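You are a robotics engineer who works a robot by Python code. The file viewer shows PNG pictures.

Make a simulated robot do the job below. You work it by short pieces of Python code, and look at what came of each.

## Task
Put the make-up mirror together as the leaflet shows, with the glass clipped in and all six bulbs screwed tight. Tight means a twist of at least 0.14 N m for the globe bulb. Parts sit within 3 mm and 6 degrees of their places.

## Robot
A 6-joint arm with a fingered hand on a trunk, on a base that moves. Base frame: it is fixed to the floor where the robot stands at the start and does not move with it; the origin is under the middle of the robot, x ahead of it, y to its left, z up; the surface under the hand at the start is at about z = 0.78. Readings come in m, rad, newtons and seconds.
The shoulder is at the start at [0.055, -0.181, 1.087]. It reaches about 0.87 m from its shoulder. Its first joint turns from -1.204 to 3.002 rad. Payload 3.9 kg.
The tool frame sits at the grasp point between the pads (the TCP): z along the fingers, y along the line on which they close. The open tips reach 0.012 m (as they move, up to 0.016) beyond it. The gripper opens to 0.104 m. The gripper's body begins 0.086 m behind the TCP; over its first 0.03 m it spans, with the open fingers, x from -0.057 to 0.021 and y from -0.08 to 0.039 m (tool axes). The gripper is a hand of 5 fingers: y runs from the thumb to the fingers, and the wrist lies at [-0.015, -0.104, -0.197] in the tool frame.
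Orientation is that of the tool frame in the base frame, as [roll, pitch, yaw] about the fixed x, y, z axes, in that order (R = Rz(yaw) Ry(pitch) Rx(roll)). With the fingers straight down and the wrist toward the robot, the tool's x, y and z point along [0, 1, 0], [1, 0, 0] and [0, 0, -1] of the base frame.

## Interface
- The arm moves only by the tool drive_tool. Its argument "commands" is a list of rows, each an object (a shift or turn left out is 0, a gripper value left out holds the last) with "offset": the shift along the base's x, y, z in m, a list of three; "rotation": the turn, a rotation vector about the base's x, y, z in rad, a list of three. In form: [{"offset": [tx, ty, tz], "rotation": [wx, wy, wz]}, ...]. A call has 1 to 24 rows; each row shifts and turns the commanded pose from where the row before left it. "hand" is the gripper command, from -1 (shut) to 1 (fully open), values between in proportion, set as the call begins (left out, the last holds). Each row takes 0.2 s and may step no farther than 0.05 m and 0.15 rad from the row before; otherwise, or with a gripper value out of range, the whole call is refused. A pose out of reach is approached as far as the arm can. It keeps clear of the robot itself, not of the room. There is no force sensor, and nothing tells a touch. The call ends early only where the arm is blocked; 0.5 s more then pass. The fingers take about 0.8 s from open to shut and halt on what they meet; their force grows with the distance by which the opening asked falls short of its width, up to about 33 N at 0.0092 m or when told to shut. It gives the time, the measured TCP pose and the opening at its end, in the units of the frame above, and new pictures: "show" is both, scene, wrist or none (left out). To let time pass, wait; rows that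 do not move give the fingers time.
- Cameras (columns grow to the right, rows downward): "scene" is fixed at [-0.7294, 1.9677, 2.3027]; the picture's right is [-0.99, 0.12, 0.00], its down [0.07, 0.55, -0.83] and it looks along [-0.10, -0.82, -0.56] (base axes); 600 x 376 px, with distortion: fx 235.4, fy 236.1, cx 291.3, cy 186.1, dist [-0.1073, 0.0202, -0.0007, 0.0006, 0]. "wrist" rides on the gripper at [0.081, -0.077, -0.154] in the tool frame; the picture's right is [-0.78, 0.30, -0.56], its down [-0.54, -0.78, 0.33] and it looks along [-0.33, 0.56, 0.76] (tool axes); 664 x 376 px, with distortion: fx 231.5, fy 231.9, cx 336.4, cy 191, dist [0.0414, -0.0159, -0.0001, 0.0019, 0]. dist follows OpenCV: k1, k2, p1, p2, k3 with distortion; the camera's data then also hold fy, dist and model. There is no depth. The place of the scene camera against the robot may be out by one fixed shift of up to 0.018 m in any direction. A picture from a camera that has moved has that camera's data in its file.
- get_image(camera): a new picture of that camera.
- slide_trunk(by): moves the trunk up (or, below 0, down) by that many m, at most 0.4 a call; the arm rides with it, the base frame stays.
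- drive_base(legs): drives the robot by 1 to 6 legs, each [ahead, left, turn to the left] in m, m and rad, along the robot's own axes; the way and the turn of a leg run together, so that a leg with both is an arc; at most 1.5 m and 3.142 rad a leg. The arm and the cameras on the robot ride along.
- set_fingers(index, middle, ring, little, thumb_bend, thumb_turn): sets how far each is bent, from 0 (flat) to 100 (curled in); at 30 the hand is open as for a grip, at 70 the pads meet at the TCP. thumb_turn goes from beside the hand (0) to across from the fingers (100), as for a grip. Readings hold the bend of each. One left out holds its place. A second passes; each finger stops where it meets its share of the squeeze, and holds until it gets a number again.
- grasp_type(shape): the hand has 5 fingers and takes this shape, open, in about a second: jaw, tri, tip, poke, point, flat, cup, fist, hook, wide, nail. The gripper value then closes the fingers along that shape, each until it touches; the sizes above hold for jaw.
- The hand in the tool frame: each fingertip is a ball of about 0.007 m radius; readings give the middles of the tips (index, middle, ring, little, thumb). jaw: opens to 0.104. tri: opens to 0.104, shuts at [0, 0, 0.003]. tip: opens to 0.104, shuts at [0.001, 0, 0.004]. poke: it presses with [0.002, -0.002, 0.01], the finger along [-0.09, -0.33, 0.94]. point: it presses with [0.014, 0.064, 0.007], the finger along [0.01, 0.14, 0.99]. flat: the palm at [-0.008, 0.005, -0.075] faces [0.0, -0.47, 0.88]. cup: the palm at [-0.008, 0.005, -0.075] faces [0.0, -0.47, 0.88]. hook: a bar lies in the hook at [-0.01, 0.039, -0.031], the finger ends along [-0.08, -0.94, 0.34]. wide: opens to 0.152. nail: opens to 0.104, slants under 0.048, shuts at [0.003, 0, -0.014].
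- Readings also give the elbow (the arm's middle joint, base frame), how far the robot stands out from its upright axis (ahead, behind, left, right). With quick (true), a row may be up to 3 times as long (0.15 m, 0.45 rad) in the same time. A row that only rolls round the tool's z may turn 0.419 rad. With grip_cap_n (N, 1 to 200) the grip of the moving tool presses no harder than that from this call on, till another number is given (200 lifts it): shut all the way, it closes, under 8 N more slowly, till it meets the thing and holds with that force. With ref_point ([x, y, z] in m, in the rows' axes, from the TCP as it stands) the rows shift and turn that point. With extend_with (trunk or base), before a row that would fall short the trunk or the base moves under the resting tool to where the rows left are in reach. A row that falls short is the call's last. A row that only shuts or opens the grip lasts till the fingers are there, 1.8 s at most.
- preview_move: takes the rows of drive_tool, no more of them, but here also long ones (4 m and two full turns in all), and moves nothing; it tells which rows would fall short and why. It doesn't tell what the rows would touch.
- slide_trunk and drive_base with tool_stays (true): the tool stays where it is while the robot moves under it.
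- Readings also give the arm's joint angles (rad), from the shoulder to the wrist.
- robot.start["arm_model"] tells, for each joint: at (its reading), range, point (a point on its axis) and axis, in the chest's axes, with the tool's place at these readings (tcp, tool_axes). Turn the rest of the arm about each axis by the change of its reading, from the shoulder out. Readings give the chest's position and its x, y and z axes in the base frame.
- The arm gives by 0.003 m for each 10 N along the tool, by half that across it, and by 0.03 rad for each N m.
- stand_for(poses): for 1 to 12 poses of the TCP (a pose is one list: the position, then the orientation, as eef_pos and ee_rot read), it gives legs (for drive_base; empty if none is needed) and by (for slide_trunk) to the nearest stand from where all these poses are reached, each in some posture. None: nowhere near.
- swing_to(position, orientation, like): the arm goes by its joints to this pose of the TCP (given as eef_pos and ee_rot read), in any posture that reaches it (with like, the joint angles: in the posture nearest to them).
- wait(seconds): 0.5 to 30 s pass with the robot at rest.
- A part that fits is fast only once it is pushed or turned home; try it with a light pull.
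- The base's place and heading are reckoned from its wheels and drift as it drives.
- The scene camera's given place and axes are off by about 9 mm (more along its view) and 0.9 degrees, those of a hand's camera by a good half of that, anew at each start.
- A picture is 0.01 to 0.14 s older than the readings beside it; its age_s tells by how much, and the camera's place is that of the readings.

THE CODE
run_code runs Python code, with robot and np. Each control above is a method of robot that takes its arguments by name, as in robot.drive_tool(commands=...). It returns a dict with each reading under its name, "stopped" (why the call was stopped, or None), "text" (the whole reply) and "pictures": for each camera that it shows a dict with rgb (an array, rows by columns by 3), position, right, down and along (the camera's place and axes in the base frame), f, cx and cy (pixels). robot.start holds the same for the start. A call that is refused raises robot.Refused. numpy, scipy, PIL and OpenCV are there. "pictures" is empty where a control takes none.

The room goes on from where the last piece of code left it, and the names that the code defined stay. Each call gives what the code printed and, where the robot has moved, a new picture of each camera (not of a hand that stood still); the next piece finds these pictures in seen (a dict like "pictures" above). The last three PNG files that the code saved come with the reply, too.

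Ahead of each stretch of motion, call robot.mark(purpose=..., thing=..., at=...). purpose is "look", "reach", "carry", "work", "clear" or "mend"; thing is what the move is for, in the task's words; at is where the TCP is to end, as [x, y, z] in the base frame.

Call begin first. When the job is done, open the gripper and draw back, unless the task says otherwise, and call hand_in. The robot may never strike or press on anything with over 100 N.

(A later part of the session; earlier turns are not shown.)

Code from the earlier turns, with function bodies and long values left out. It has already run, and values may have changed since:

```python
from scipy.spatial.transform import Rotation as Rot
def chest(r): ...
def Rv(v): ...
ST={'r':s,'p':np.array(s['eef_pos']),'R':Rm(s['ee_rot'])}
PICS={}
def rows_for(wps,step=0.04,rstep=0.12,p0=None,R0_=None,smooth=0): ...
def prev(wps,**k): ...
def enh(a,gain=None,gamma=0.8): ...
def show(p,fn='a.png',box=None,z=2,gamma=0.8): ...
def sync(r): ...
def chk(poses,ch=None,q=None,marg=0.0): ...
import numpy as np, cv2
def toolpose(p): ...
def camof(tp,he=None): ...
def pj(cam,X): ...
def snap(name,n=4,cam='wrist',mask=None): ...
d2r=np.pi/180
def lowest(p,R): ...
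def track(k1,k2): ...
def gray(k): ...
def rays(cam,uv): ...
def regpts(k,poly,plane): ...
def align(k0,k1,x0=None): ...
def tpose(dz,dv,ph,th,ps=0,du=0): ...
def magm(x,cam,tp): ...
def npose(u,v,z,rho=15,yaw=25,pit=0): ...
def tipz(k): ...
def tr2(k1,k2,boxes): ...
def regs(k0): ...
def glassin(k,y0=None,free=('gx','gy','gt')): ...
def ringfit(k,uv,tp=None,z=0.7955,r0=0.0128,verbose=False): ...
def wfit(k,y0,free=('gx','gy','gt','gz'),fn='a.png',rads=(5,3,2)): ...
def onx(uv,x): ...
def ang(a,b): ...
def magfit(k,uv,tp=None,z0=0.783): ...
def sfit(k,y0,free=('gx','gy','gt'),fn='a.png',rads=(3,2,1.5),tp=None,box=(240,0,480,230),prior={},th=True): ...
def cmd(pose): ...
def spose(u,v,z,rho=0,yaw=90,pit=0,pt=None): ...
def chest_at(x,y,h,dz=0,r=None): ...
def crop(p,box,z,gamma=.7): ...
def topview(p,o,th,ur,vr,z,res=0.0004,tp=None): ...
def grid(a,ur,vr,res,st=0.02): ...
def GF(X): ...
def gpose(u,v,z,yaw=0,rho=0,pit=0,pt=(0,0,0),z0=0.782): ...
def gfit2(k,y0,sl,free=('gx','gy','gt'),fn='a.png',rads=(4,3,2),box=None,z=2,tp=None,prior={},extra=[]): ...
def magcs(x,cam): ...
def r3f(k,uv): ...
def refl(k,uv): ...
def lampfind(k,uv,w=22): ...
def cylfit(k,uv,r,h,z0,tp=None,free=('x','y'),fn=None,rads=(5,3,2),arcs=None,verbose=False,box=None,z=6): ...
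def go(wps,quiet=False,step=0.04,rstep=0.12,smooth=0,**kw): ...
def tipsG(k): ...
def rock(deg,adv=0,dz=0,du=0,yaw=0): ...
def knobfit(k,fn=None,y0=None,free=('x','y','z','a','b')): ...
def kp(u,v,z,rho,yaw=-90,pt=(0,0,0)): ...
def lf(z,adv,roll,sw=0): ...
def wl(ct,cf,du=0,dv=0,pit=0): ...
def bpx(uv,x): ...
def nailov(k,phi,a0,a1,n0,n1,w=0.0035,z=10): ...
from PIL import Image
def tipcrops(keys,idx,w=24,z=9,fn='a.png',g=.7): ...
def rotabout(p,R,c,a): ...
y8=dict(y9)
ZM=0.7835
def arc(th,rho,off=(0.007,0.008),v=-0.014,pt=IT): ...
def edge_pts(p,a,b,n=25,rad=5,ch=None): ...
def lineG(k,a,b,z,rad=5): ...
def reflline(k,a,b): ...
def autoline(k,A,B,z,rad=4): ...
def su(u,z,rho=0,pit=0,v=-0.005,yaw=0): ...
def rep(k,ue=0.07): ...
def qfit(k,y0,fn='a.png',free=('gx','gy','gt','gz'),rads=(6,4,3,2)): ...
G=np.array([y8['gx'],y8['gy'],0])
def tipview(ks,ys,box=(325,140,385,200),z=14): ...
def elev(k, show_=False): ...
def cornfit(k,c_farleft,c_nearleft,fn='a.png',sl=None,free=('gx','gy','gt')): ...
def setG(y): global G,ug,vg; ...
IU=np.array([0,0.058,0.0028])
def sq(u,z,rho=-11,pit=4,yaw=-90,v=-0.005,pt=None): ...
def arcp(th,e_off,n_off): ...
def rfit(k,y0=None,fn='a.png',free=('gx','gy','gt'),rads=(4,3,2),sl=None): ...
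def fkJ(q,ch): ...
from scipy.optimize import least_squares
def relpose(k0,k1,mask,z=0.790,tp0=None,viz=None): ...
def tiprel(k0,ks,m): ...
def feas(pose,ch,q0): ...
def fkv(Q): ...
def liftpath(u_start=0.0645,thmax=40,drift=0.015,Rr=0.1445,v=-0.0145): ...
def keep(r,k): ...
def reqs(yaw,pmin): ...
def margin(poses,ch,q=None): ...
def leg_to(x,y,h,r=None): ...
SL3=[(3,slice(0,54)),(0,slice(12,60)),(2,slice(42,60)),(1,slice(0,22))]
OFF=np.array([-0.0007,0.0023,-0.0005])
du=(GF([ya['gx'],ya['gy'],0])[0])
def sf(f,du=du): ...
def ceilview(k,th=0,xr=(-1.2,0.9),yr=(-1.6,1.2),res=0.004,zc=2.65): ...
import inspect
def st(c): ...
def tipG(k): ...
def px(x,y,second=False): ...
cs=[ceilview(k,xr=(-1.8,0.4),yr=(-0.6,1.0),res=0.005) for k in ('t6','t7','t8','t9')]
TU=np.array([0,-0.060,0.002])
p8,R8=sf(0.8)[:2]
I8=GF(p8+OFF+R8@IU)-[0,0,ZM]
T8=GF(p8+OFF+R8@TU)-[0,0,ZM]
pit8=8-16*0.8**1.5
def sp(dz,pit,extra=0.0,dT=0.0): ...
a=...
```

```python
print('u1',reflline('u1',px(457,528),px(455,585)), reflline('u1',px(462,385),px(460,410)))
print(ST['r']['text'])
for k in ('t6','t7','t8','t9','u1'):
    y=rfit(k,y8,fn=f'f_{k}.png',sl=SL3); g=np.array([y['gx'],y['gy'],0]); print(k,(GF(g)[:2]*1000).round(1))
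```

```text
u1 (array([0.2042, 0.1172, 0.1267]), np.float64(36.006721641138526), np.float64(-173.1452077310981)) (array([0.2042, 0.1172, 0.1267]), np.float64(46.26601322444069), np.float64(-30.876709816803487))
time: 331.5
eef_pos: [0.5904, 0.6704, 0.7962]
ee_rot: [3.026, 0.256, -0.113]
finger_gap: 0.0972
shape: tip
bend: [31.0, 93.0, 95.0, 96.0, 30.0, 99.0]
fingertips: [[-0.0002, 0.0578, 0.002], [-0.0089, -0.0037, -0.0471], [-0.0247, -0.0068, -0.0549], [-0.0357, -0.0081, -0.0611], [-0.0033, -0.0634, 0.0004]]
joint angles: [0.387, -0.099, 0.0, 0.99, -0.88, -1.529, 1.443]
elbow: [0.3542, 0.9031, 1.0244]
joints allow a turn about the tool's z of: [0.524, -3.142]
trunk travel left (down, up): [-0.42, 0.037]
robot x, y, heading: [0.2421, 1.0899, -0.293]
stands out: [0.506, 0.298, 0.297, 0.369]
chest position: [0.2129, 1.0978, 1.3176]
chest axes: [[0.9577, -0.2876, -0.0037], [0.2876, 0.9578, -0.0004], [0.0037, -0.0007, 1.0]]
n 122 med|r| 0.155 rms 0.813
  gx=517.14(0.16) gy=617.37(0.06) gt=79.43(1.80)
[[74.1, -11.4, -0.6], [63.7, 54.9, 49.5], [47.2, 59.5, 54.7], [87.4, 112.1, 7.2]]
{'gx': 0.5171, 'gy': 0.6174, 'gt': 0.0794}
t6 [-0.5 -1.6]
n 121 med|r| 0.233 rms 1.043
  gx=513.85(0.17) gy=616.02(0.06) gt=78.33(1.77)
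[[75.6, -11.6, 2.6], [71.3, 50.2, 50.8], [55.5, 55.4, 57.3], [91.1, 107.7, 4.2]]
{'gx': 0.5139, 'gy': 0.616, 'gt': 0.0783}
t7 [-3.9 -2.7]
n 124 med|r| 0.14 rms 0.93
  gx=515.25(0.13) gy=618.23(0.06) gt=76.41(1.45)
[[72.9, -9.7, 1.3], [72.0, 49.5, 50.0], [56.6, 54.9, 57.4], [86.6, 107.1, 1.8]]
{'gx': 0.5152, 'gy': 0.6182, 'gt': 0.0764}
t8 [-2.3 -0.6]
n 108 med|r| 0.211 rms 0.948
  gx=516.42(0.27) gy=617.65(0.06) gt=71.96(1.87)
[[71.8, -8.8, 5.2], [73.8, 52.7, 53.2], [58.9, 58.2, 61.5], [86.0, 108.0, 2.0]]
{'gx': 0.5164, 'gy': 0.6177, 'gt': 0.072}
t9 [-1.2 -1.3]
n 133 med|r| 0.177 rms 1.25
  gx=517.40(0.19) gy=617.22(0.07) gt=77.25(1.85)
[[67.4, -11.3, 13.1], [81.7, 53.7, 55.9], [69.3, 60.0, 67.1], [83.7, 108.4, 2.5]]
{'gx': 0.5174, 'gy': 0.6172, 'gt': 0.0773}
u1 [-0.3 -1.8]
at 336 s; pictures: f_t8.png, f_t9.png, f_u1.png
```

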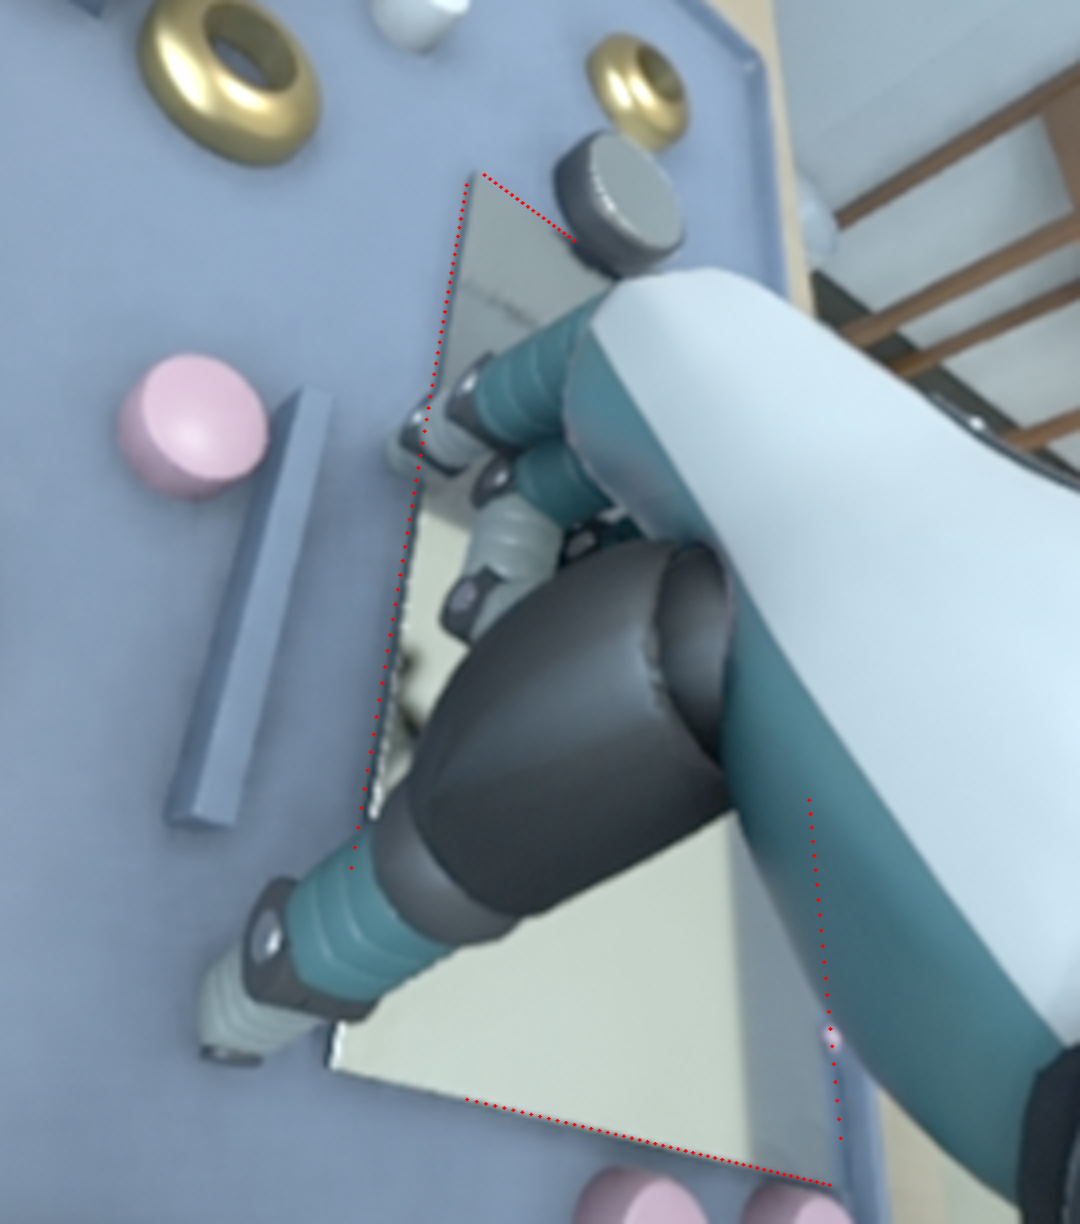

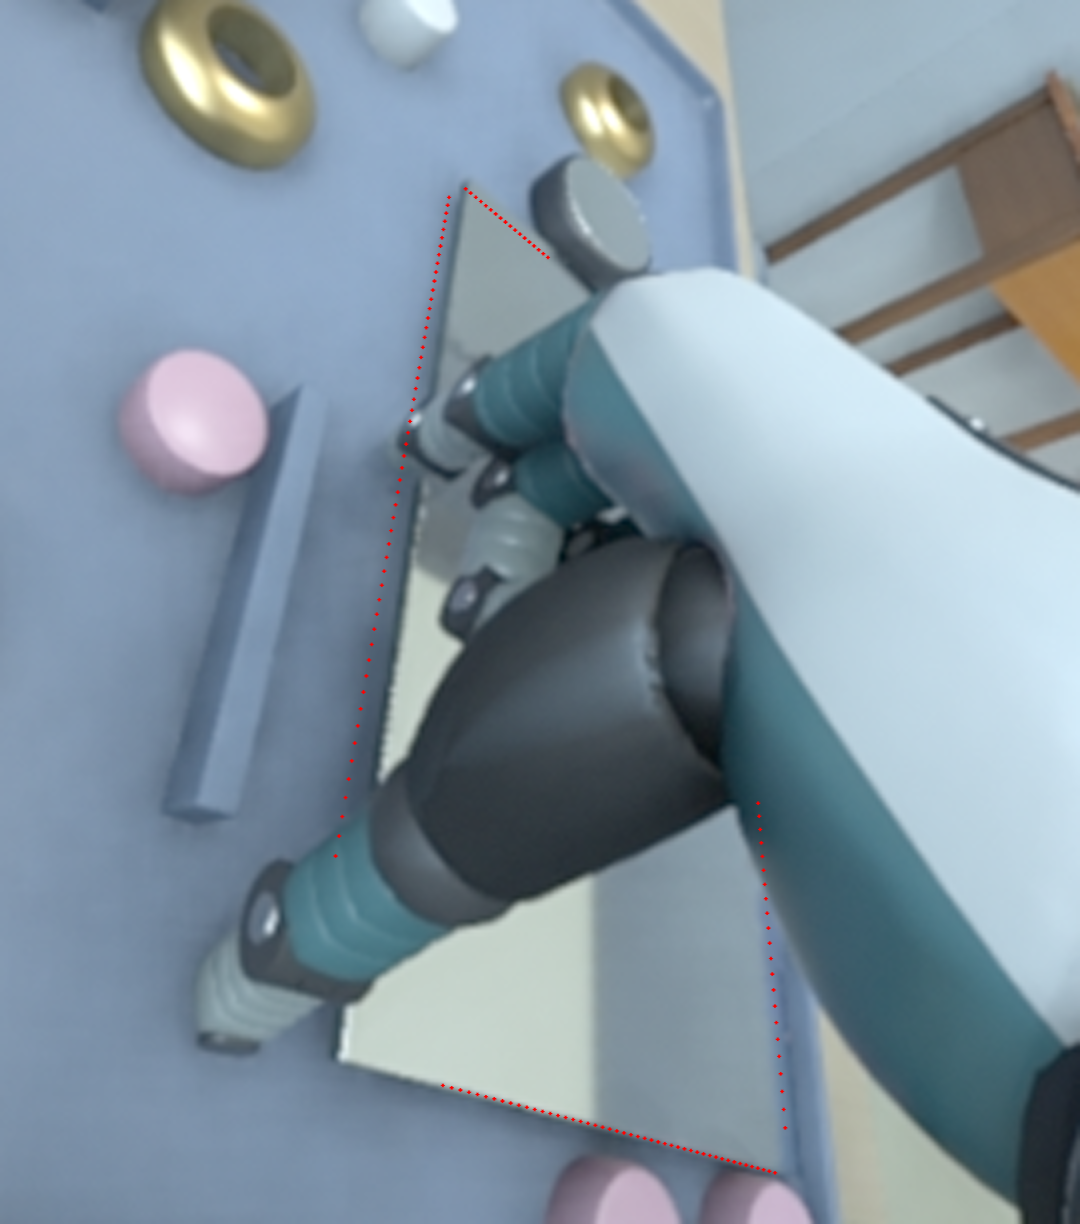

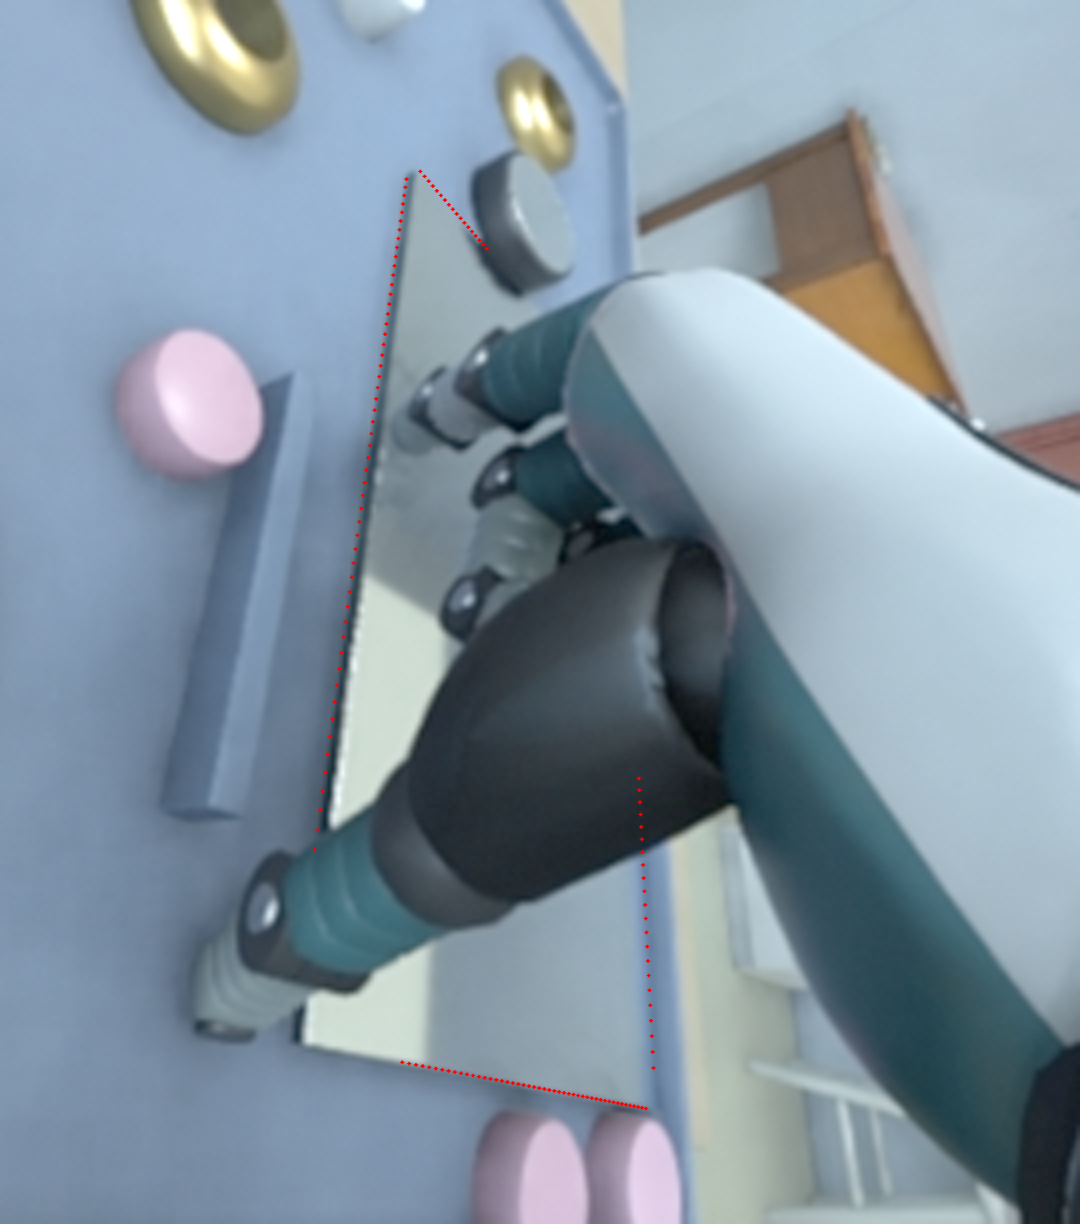

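```python
ks=('t4','t5','t6','t7','t8','t9','u1')
for k in ks:
    r=PICS[k]['r']; print(k,r['bend'],np.array(r['fingertips'])[[0,4]]*1000,r['finger_gap'],r['time'])
ims=[]
for k in ks[1:]:
    a=crop(PICS[k],(335,135,405,205),7).copy(); cam=camof((np.zeros(3),np.eye(3)))
    for f in np.array(PICS[k]['r']['fingertips'])[[0]]:
        q=pj(cam,f[None])[0]; cv2.circle(a,(int((q[0]-335+.5)*7),int((q[1]-135+.5)*7)),3,(255,0,0),-1)
    q=pj(cam,IU[None])[0]; cv2.circle(a,(int((q[0]-335+.5)*7),int((q[1]-135+.5)*7)),3,(0,255,0),-1)
    cv2.putText(a,k,(5,25),0,0.9,(255,255,0),2); ims.append(a)
Image.fromarray(np.vstack([np.hstack(ims[:3]),np.hstack(ims[3:])])).save('a.png')
ims=[]
for k in ks[1:]:
    a=crop(PICS[k],(285,265,355,335),7).copy(); cam=camof((np.zeros(3),np.eye(3)))
    for f in np.array(PICS[k]['r']['fingertips'])[[4]]:
        q=pj(cam,f[None])[0]; cv2.circle(a,(int((q[0]-285+.5)*7),int((q[1]-265+.5)*7)),3,(255,0,0),-1)
    q=pj(cam,TU[None])[0]; cv2.circle(a,(int((q[0]-285+.5)*7),int((q[1]-265+.5)*7)),3,(0,255,0),-1)
    cv2.putText(a,k,(5,25),0,0.9,(255,255,0),2); ims.append(a)
Image.fromarray(np.vstack([np.hstack(ims[:3]),np.hstack(ims[3:])])).save('b.png')
```

```text
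t4 [33.0, 93.0, 95.0, 96.0, 30.0, 97.0] [[ -2.2  54.3   3.4]
 [  2.3 -63.2  -0.2]] 0.0999 323.3
t5 [30.0, 93.0, 95.0, 96.0, 33.0, 97.0] [[  1.5  57.6   3.5]
 [  0.1 -59.7   1.9]] 0.0987 325.6
t6 [26.0, 93.0, 95.0, 96.0, 33.0, 97.0] [[  1.1  64.7   0.2]
 [  0.1 -59.7   1.9]] 0.099 327.9
t7 [32.0, 93.0, 95.0, 96.0, 25.0, 98.0] [[ -0.4  56.4   2.5]
 [ -0.1 -63.8  -0.4]] 0.1011 329.0
t8 [33.0, 93.0, 95.0, 96.0, 30.0, 98.0] [[ -1.1  53.4   3.5]
 [ -2.9 -64.1  -0.6]] 0.0996 329.7
t9 [33.0, 93.0, 95.0, 96.0, 27.0, 98.0] [[ -1.2  54.2   4.7]
 [ -1.1 -63.4  -0.1]] 0.0997 330.4
u1 [31.0, 93.0, 95.0, 96.0, 30.0, 99.0] [[ -0.2  57.8   2. ]
 [ -3.3 -63.4   0.4]] 0.0972 331.5
at 336 s; pictures: a.png, b.png
```

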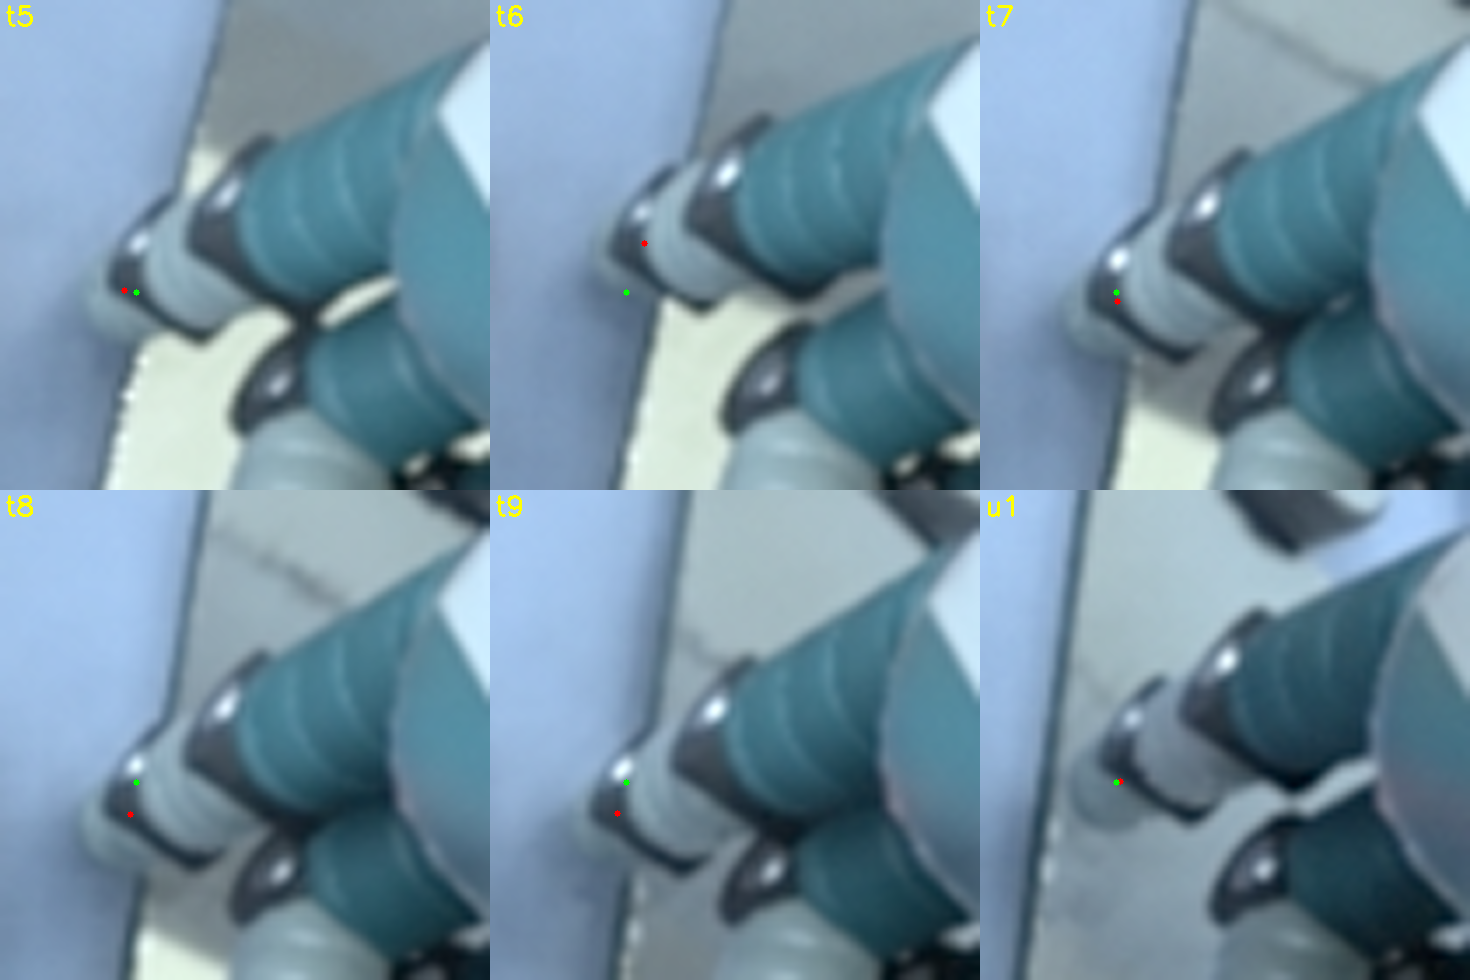

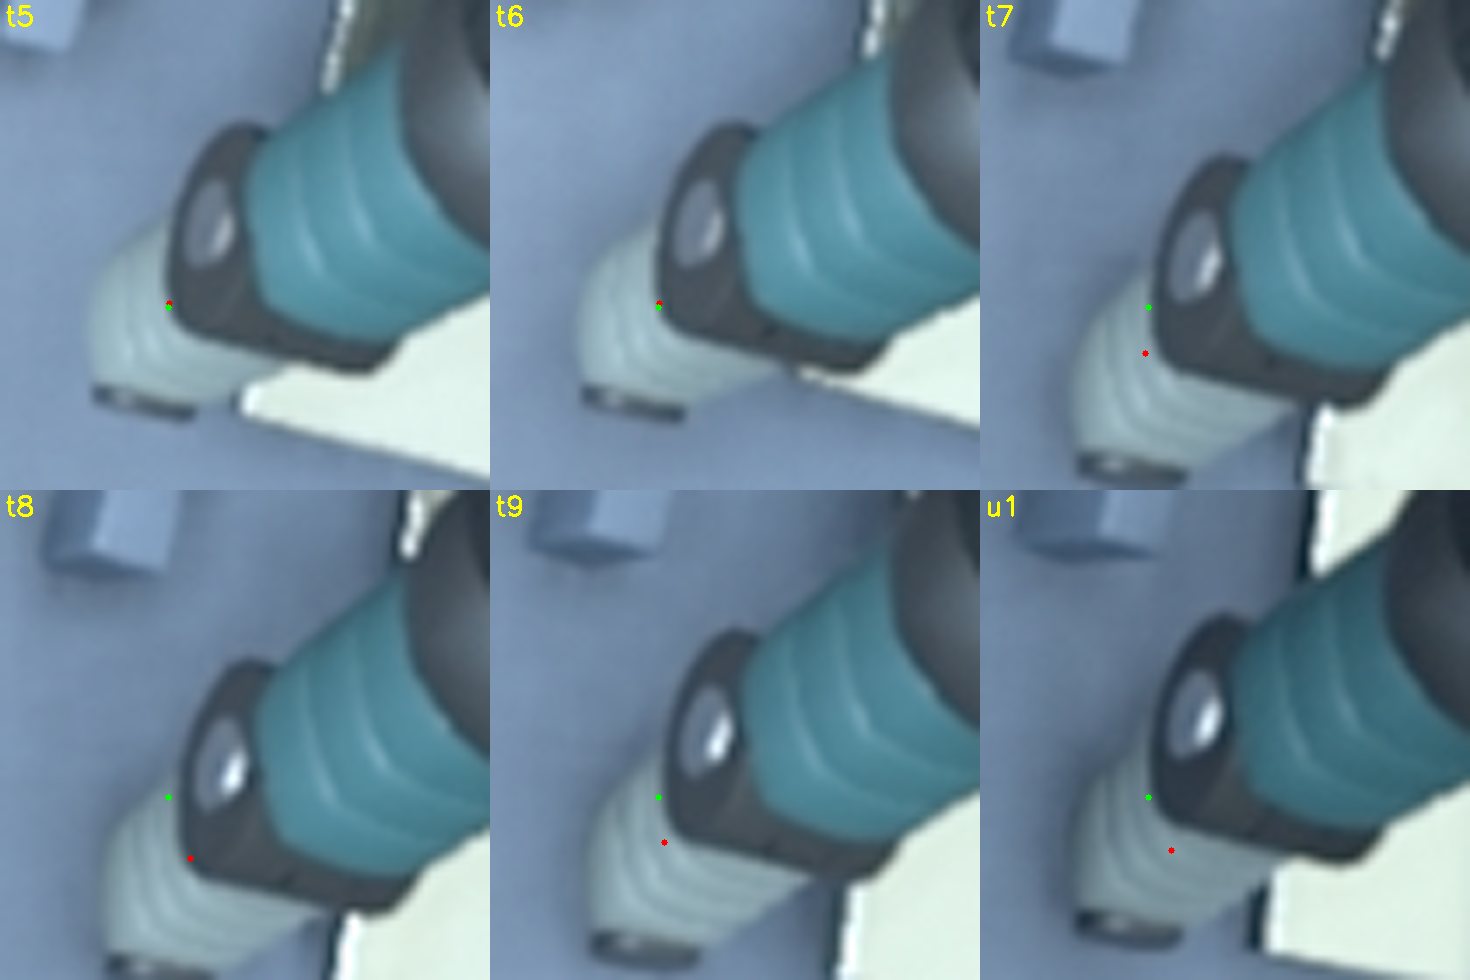

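```python
ims=[]
for k in ('t6','u1'):
    for z in (0.7868,0.7935):
        ims.append(grid(topview(PICS[k],G,y8['gt'],(-0.04,0.16),(0.06,0.18),z,res=0.0004),(-0.04,0.16),(0.06,0.18),0.0004))
Image.fromarray(np.hstack(ims)).resize((1500,625)).save('a.png')
# thumb joints in the tool frame
cam=camof((np.zeros(3),np.eye(3)))
show(PICS['t5'],'b.png',box=(270,130,470,340),z=6)
```

```text
at 336 s; pictures: a.png, b.png
```

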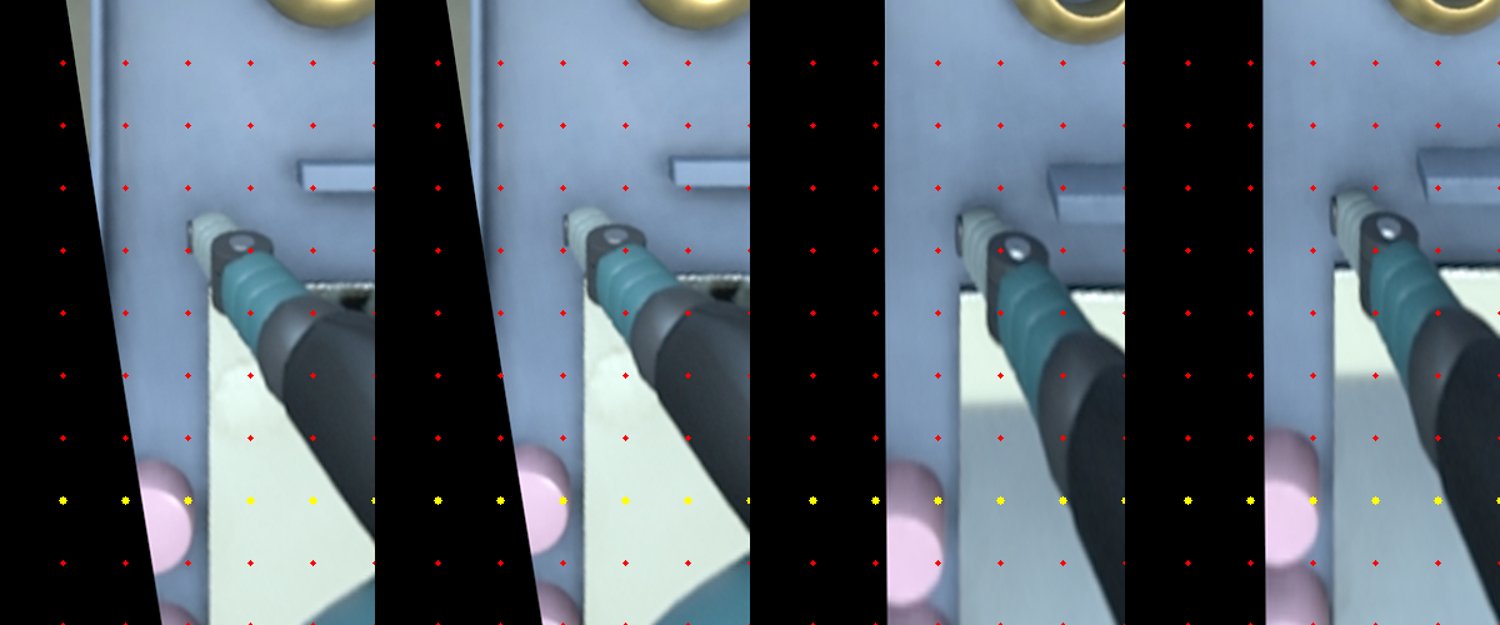

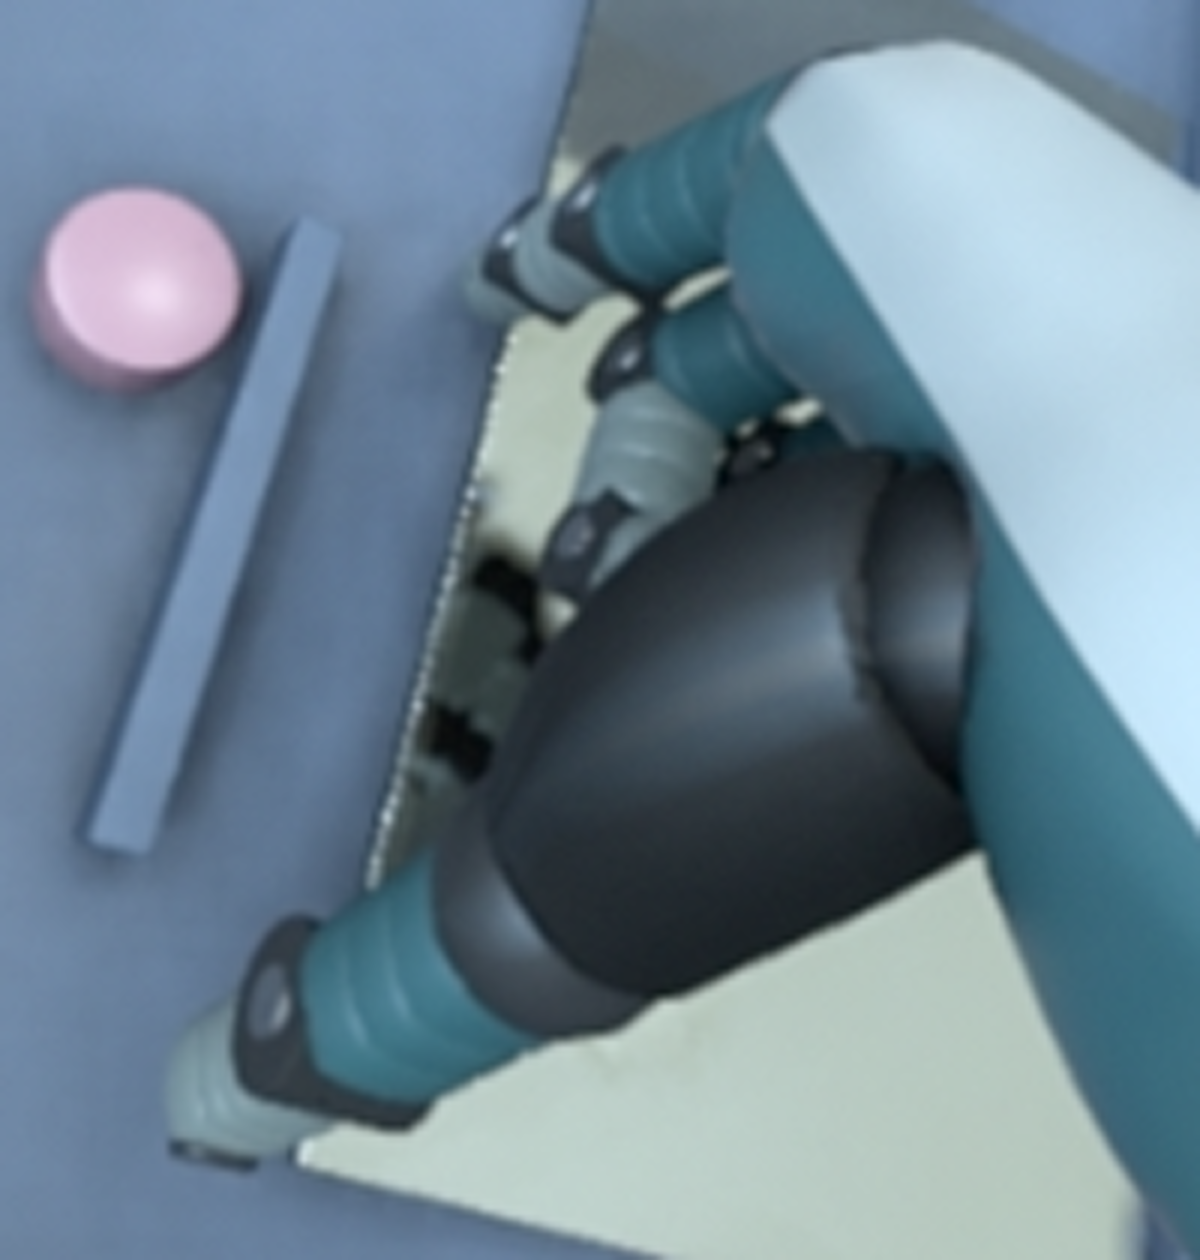

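```python
cam=camof((np.zeros(3),np.eye(3)))
def onx(uv,x):
    d=rays(cam,np.array([uv],float))[0]; return (cam[0]+d*(x-cam[0][0])/d[0])*1000
print('thumb IP',onx((270+325/6,130+1035/6),0),'disc',onx((270+268/6,130+1000/6),0.009))
print('thumb MCP',onx((270+520/6,130+925/6),0))
print('index DIP',onx((270+530/6,130+268/6),0.001),'disc',onx((270+512/6,130+240/6),0.009),'PIP',onx((270+620/6,130+225/6),0.001),onx((270+585/6,130+195/6),0.0095))
print(pj(cam,np.array([TU,IU])))
def hp(I,T,pit):
    # pose from commanded index point I and thumb target T (u, z), glass frame, z over the mat
    def f(x):
        p,R=sq(I[0],I[2],x[0],pit,x[1],I[1]); t=GF(p+OFF+R@TU)-[0,0,ZM]; return [t[0]-T[0],t[2]-T[1]]
    x=least_squares(f,[5,-80]).x; p,R=sq(I[0],I[2],x[0],pit,x[1],I[1]); return (p,R),x,GF(p+OFF+R@TU)-[0,0,ZM]
ps=[]
for I,T,pit in (((0.077,0.017,0.0),(0.05,-0.008),0),((0.07,0.017,0.005),(0.05,-0.008),-5),((0.07,0.017,0.015),(0.05,-0.008),-20),((0.066,0.02,0.035),(0.053,-0.008),-35)):
    P,x,t=hp(I,T,pit); ps.append(P); print(x,t,'cam',GF(camof(P)[0])-[0,0,ZM])
chk(ps)
```

```text
thumb IP [  0.     -55.7244 -15.3673] disc [  9.     -55.6241 -18.2266]
thumb MCP [  0.     -45.1646 -43.3123]
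index DIP [ 1.     54.5311 -6.3356] disc [  9.      50.2722 -13.3973] PIP [  1.      51.713  -27.3679] [  9.5     48.8347 -30.4428]
[[308.5363 308.3659]
 [354.0012 176.2356]]
[  4.2758 -76.742 ] [ 0.05    0.1316 -0.008 ] cam [0.1198 0.1773 0.1445]
[  6.7376 -80.7372] [ 0.05    0.1326 -0.008 ] cam [0.1346 0.1818 0.1356]
[ 12.3596 -84.197 ] [ 0.05   0.131 -0.008] cam [0.1683 0.1928 0.103 ]
[ 26.8021 -99.108 ] [ 0.053   0.1291 -0.008 ] cam [0.2035 0.1905 0.0528]
[0.576 0.695 0.782] [ 0.04 -0.09  0.    1.44 -0.74 -1.12  1.16] OK
[0.573 0.695 0.785] [ 0.08 -0.12  0.    1.37 -0.87 -1.2   1.22] OK
[0.573 0.695 0.79 ] [ 0.21 -0.17  0.    1.13 -1.1  -1.34  1.24] OK
[0.573 0.696 0.8  ] [ 0.45 -0.18  0.    0.6  -1.32 -1.58  1.47] OK
at 336 s; pictures: none, as the robot has not moved
```

```python
VI=0.015
seq=[hp((0.077,VI,-0.01),(0.05,-0.008),0)[0],hp((0.07,VI,0.005),(0.05,-0.008),-5)[0],hp((0.07,VI,0.015),(0.05,-0.008),-20)[0],hp((0.068,VI,0.025),(0.053,-0.008),-32)[0],hp((0.066,VI,0.035),(0.053,-0.008),-32)[0],
 sq(*arcp(28,0,0),10,-32,-92,VI),sq(*arcp(40,-0.005,0),-8,-25,-90,VI),sq(*arcp(62,-0.015,-.005),-15,-5,-65,VI),sq(*arcp(68,-0.02,-.007),-15,0,-30,VI),sq(*arcp(70,-0.02,-.007),-15,0,0,VI)]
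r=ST['r']; q0=np.array(r['joint angles'])
print(margin(seq,chest(r),q0).round(2))
res=[]
bx,by,bh=r['robot x, y, heading']
for dx in (-0.08,-0.04,0,0.04):
  for dy in (-0.04,0,0.04,0.08):
    for dh in (-0.2,-0.1,0,0.1,0.2):
      for dz in (-0.04,0,0.03):
        m=margin(seq,chest_at(bx+dx,by+dy,bh+dh,dz),q0); res.append((m.min(),dx,dy,dh,dz,m.argmin()))
res.sort(reverse=True)
for a in res[:25]: print(np.round(a,3))
```

```text
[ 0.11  0.05  0.01 -0.   -0.01  0.    0.09  0.17  0.31  0.39]
[0.125 0.    0.08  0.    0.    4.   ]
[ 0.107 -0.04   0.08   0.    -0.04   4.   ]
[ 0.079  0.04   0.08  -0.1    0.03   4.   ]
[ 0.071  0.04   0.08  -0.1    0.     4.   ]
[0.062 0.    0.04  0.    0.03  4.   ]
[0.059 0.    0.04  0.    0.    4.   ]
[ 0.056  0.     0.08  -0.1    0.     4.   ]
[ 0.045 -0.08   0.04   0.1   -0.04   4.   ]
[ 0.045 -0.08   0.     0.1   -0.04   4.   ]
[ 0.044  0.     0.08  -0.1   -0.04   4.   ]
[ 0.041 -0.04   0.04   0.    -0.04   4.   ]
[ 0.016  0.04   0.08  -0.2    0.03   5.   ]
[ 0.015  0.04   0.04  -0.1    0.03   4.   ]
[ 0.004  0.04   0.08  -0.2    0.     4.   ]
[ 0.004 -0.04   0.08  -0.1   -0.04   4.   ]
[0.003 0.    0.    0.    0.03  4.   ]
[0.003 0.    0.08  0.    0.03  4.   ]
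[ 0.003  0.04   0.04  -0.1    0.     4.   ]
[-0.008  0.     0.04  -0.1    0.     4.   ]
[-0.009  0.     0.     0.     0.     4.   ]
[-0.011 -0.04  -0.04   0.1    0.     4.   ]
[-0.011 -0.04   0.     0.     0.     4.   ]
[-0.013  0.04   0.08  -0.2   -0.04   4.   ]
[-0.016  0.04   0.08  -0.1   -0.04   9.   ]
[-0.02 -0.08 -0.04  0.1  -0.04  4.  ]
at 336 s; pictures: none, as the robot has not moved
```

```python
hovP=hp((0.080,VI,0.022),(0.052,0.026),0)[0]
robot.mark(purpose='mend',thing='glass',at=[float(a) for a in hovP[0]])
r=go([(ST['p']+[0,0,0.026],ST['R']),hovP],step=0.03,rstep=0.12)
bx,by,bh=r['robot x, y, heading']
r=robot.drive_base(legs=[leg_to(bx,by+0.062,bh)],tool_stays=True); ST['r']=r; print(r['stopped'],r['robot x, y, heading'],r['eef_pos'],r['ee_rot'],ST['p'])
snap('v1'); y=rfit('v1',y8,sl=SL3); print((GF([y['gx'],y['gy'],0])*1000).round(1))
```

```text
t 337.6 pos [0.5774, 0.6878, 0.8119] rot [3.127, 0.086, 0.193] gap 0.0902 q [0.141, -0.105, 0.0, 1.456, -0.735, -1.37, 1.127] stopped None
  err mm [-1.3 -5.1  1.5] rad [-0.062  0.073 -0.123]
None [0.2413, 1.1501, -0.288] [0.5778, 0.6879, 0.8117] [3.129, 0.088, 0.201] [0.5787 0.6929 0.8104]
v1 4 tcp [0.5811 0.6868 0.8102] err mm [ 2.3426 -6.1421 -0.1367] rot err [-0.0596  0.0715 -0.1195]
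n 134 med|r| 0.351 rms 0.797
  gx=513.12(0.15) gy=617.23(0.13) gt=90.40(2.02)
[[79.8, 5.6, 22.2], [68.6, 66.8, 71.1], [53.3, 68.4, 80.1], [67.4, 121.5, 21.7]]
{'gx': 0.5131, 'gy': 0.6172, 'gt': 0.0904}
[-4.5 -1.4  0. ]
at 342 s; pictures: scene, wrist, a.png
```

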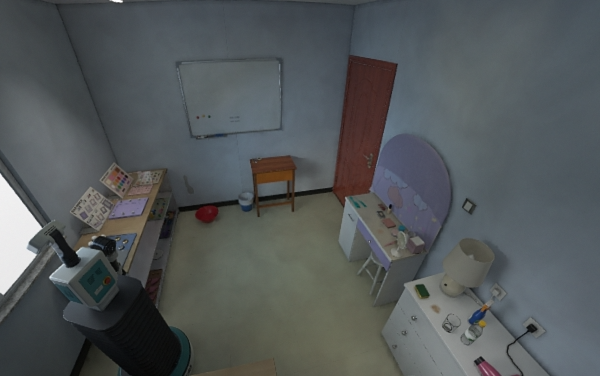

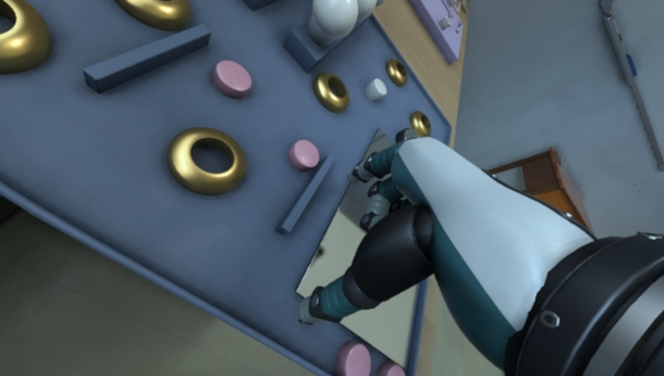

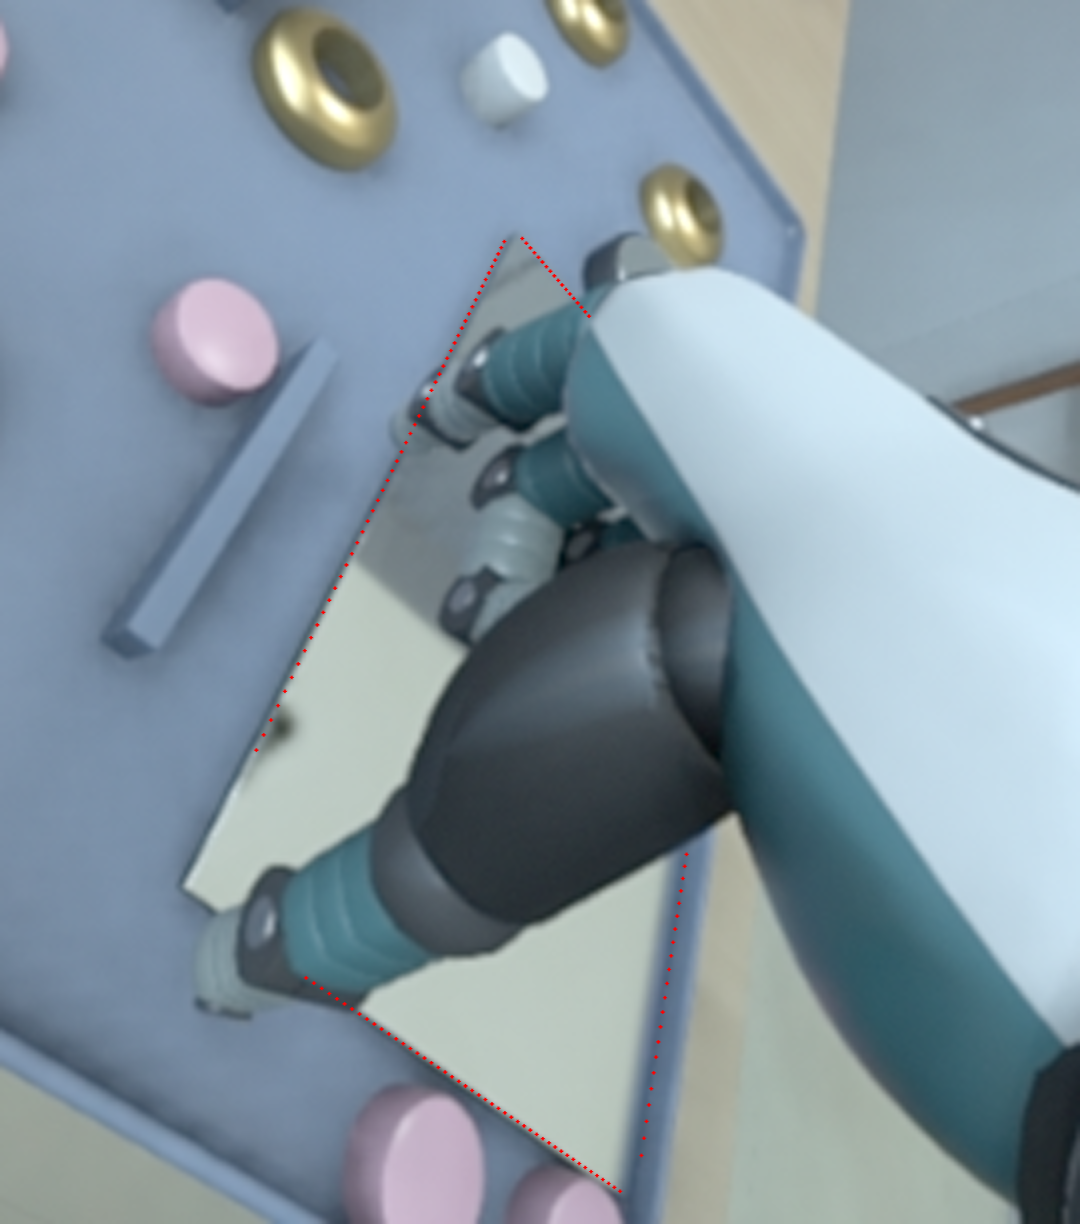

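```python
print(ST['r']['text']); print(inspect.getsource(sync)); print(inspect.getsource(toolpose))
y=rfit('v1',y8,sl=[(3,slice(0,60)),(0,slice(0,60)),(1,slice(0,15))]); print((GF([y['gx'],y['gy'],0])*1000).round(1))
sync(ST['r']); prev([hovP])
```

```text
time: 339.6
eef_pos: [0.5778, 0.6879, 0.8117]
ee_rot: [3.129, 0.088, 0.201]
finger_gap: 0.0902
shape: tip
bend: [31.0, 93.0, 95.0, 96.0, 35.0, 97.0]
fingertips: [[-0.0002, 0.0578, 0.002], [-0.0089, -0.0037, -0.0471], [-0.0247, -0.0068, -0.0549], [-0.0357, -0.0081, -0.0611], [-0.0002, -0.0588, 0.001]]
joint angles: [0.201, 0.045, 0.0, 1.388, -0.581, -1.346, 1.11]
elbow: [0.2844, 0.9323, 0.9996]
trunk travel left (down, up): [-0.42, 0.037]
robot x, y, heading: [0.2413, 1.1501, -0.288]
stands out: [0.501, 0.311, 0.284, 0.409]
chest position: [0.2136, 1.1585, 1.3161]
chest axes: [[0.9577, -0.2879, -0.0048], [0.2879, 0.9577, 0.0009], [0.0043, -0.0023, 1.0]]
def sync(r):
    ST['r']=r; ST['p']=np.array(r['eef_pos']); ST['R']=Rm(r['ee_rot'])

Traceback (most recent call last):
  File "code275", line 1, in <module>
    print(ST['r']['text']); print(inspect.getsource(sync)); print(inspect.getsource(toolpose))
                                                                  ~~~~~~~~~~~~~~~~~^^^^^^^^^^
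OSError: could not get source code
at 342 s; pictures: none, as the robot has not moved
```

```python
y=rfit('v1',y8,sl=[(3,slice(0,60)),(0,slice(0,60)),(1,slice(0,15))]); print((GF([y['gx'],y['gy'],0])*1000).round(1))
pc,Rc=ST['p'].copy(),ST['R'].copy()
print(robot.preview_move(commands=[{'offset':[0,0,0]}])['text'])
sync(ST['r']); prev([hovP])
print(Rot.from_matrix(Rc).as_euler('xyz'), Rot.from_matrix(sp(0.006,-15,0.0005)[0][1]).as_euler('xyz'))
rows,P,RR=rows_for([(sp(0.006,-15,0.0005)[0][0]+[0,0,0.026],sp(0.006,-15,0.0005)[0][1]),hovP],0.03,0.12,p0=sp(0.006,-15,0.0005)[0][0],R0_=sp(0.006,-15,0.0005)[0][1]); print(rows)
```

```text
n 129 med|r| 0.451 rms 0.814
  gx=513.25(0.19) gy=617.25(0.11) gt=88.89(2.05)
[[79.6, 5.7, 22.2], [68.4, 66.9, 71.1], [53.1, 68.5, 80.1], [67.1, 121.6, 21.7]]
{'gx': 0.5133, 'gy': 0.6172, 'gt': 0.0889}
[-4.4 -1.4  0. ]
every row is in reach
fingertips at the last pose, as now bent (base frame): [[0.59, 0.631, 0.81], [0.573, 0.691, 0.859], [0.558, 0.691, 0.868], [0.547, 0.69, 0.875], [0.567, 0.745, 0.81]]
2 every row is in reach
fingertips at the last pose, as now bent (base frame): [[0.598, 0.638, 0.807], [0.57, 0.692, 0.857], [0.554, 0.69, 0.865], [0.544, 0.687, 0.871], [0.562, 0.749, 0.811]]
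[-3.1145 -0.      0.3176] [ 2.9809  0.2618 -0.1329]
[{'offset': [0.0, 0.0, 0.026000000000000023], 'rotation': [0.0, 0.0, 0.0]}, {'offset': [-0.0020376362513694346, 0.005853259778129338, -0.00034649227147920403], 'rotation': [0.042323396627619324, -0.0489033379956268, 0.08438797624172549]}, {'offset': [-0.0020376362513693236, 0.005853259778129338, -0.00034649227147920403], 'rotation': [0.04232339662761932, -0.04890333799562684, 0.08438797624172548]}, {'offset': [-0.0020376362513694346, 0.005853259778129338, -0.000346492271479093], 'rotation': [0.04232339662761932, -0.048903337995626815, 0.08438797624172557]}, {'offset': [-0.0020376362513693236, 0.005853259778129338, -0.00034649227147920403], 'rotation': [0.04232339662761936, -0.04890333799562682, 0.08438797624172542]}, {'offset': [-0.0020376362513694346, 0.005853259778129338, -0.00034649227147920403], 'rotation': [0.042323396627619254, -0.048903337995626836, 0.08438797624172542]}]
at 345 s; pictures: scene, wrist, a.png
```

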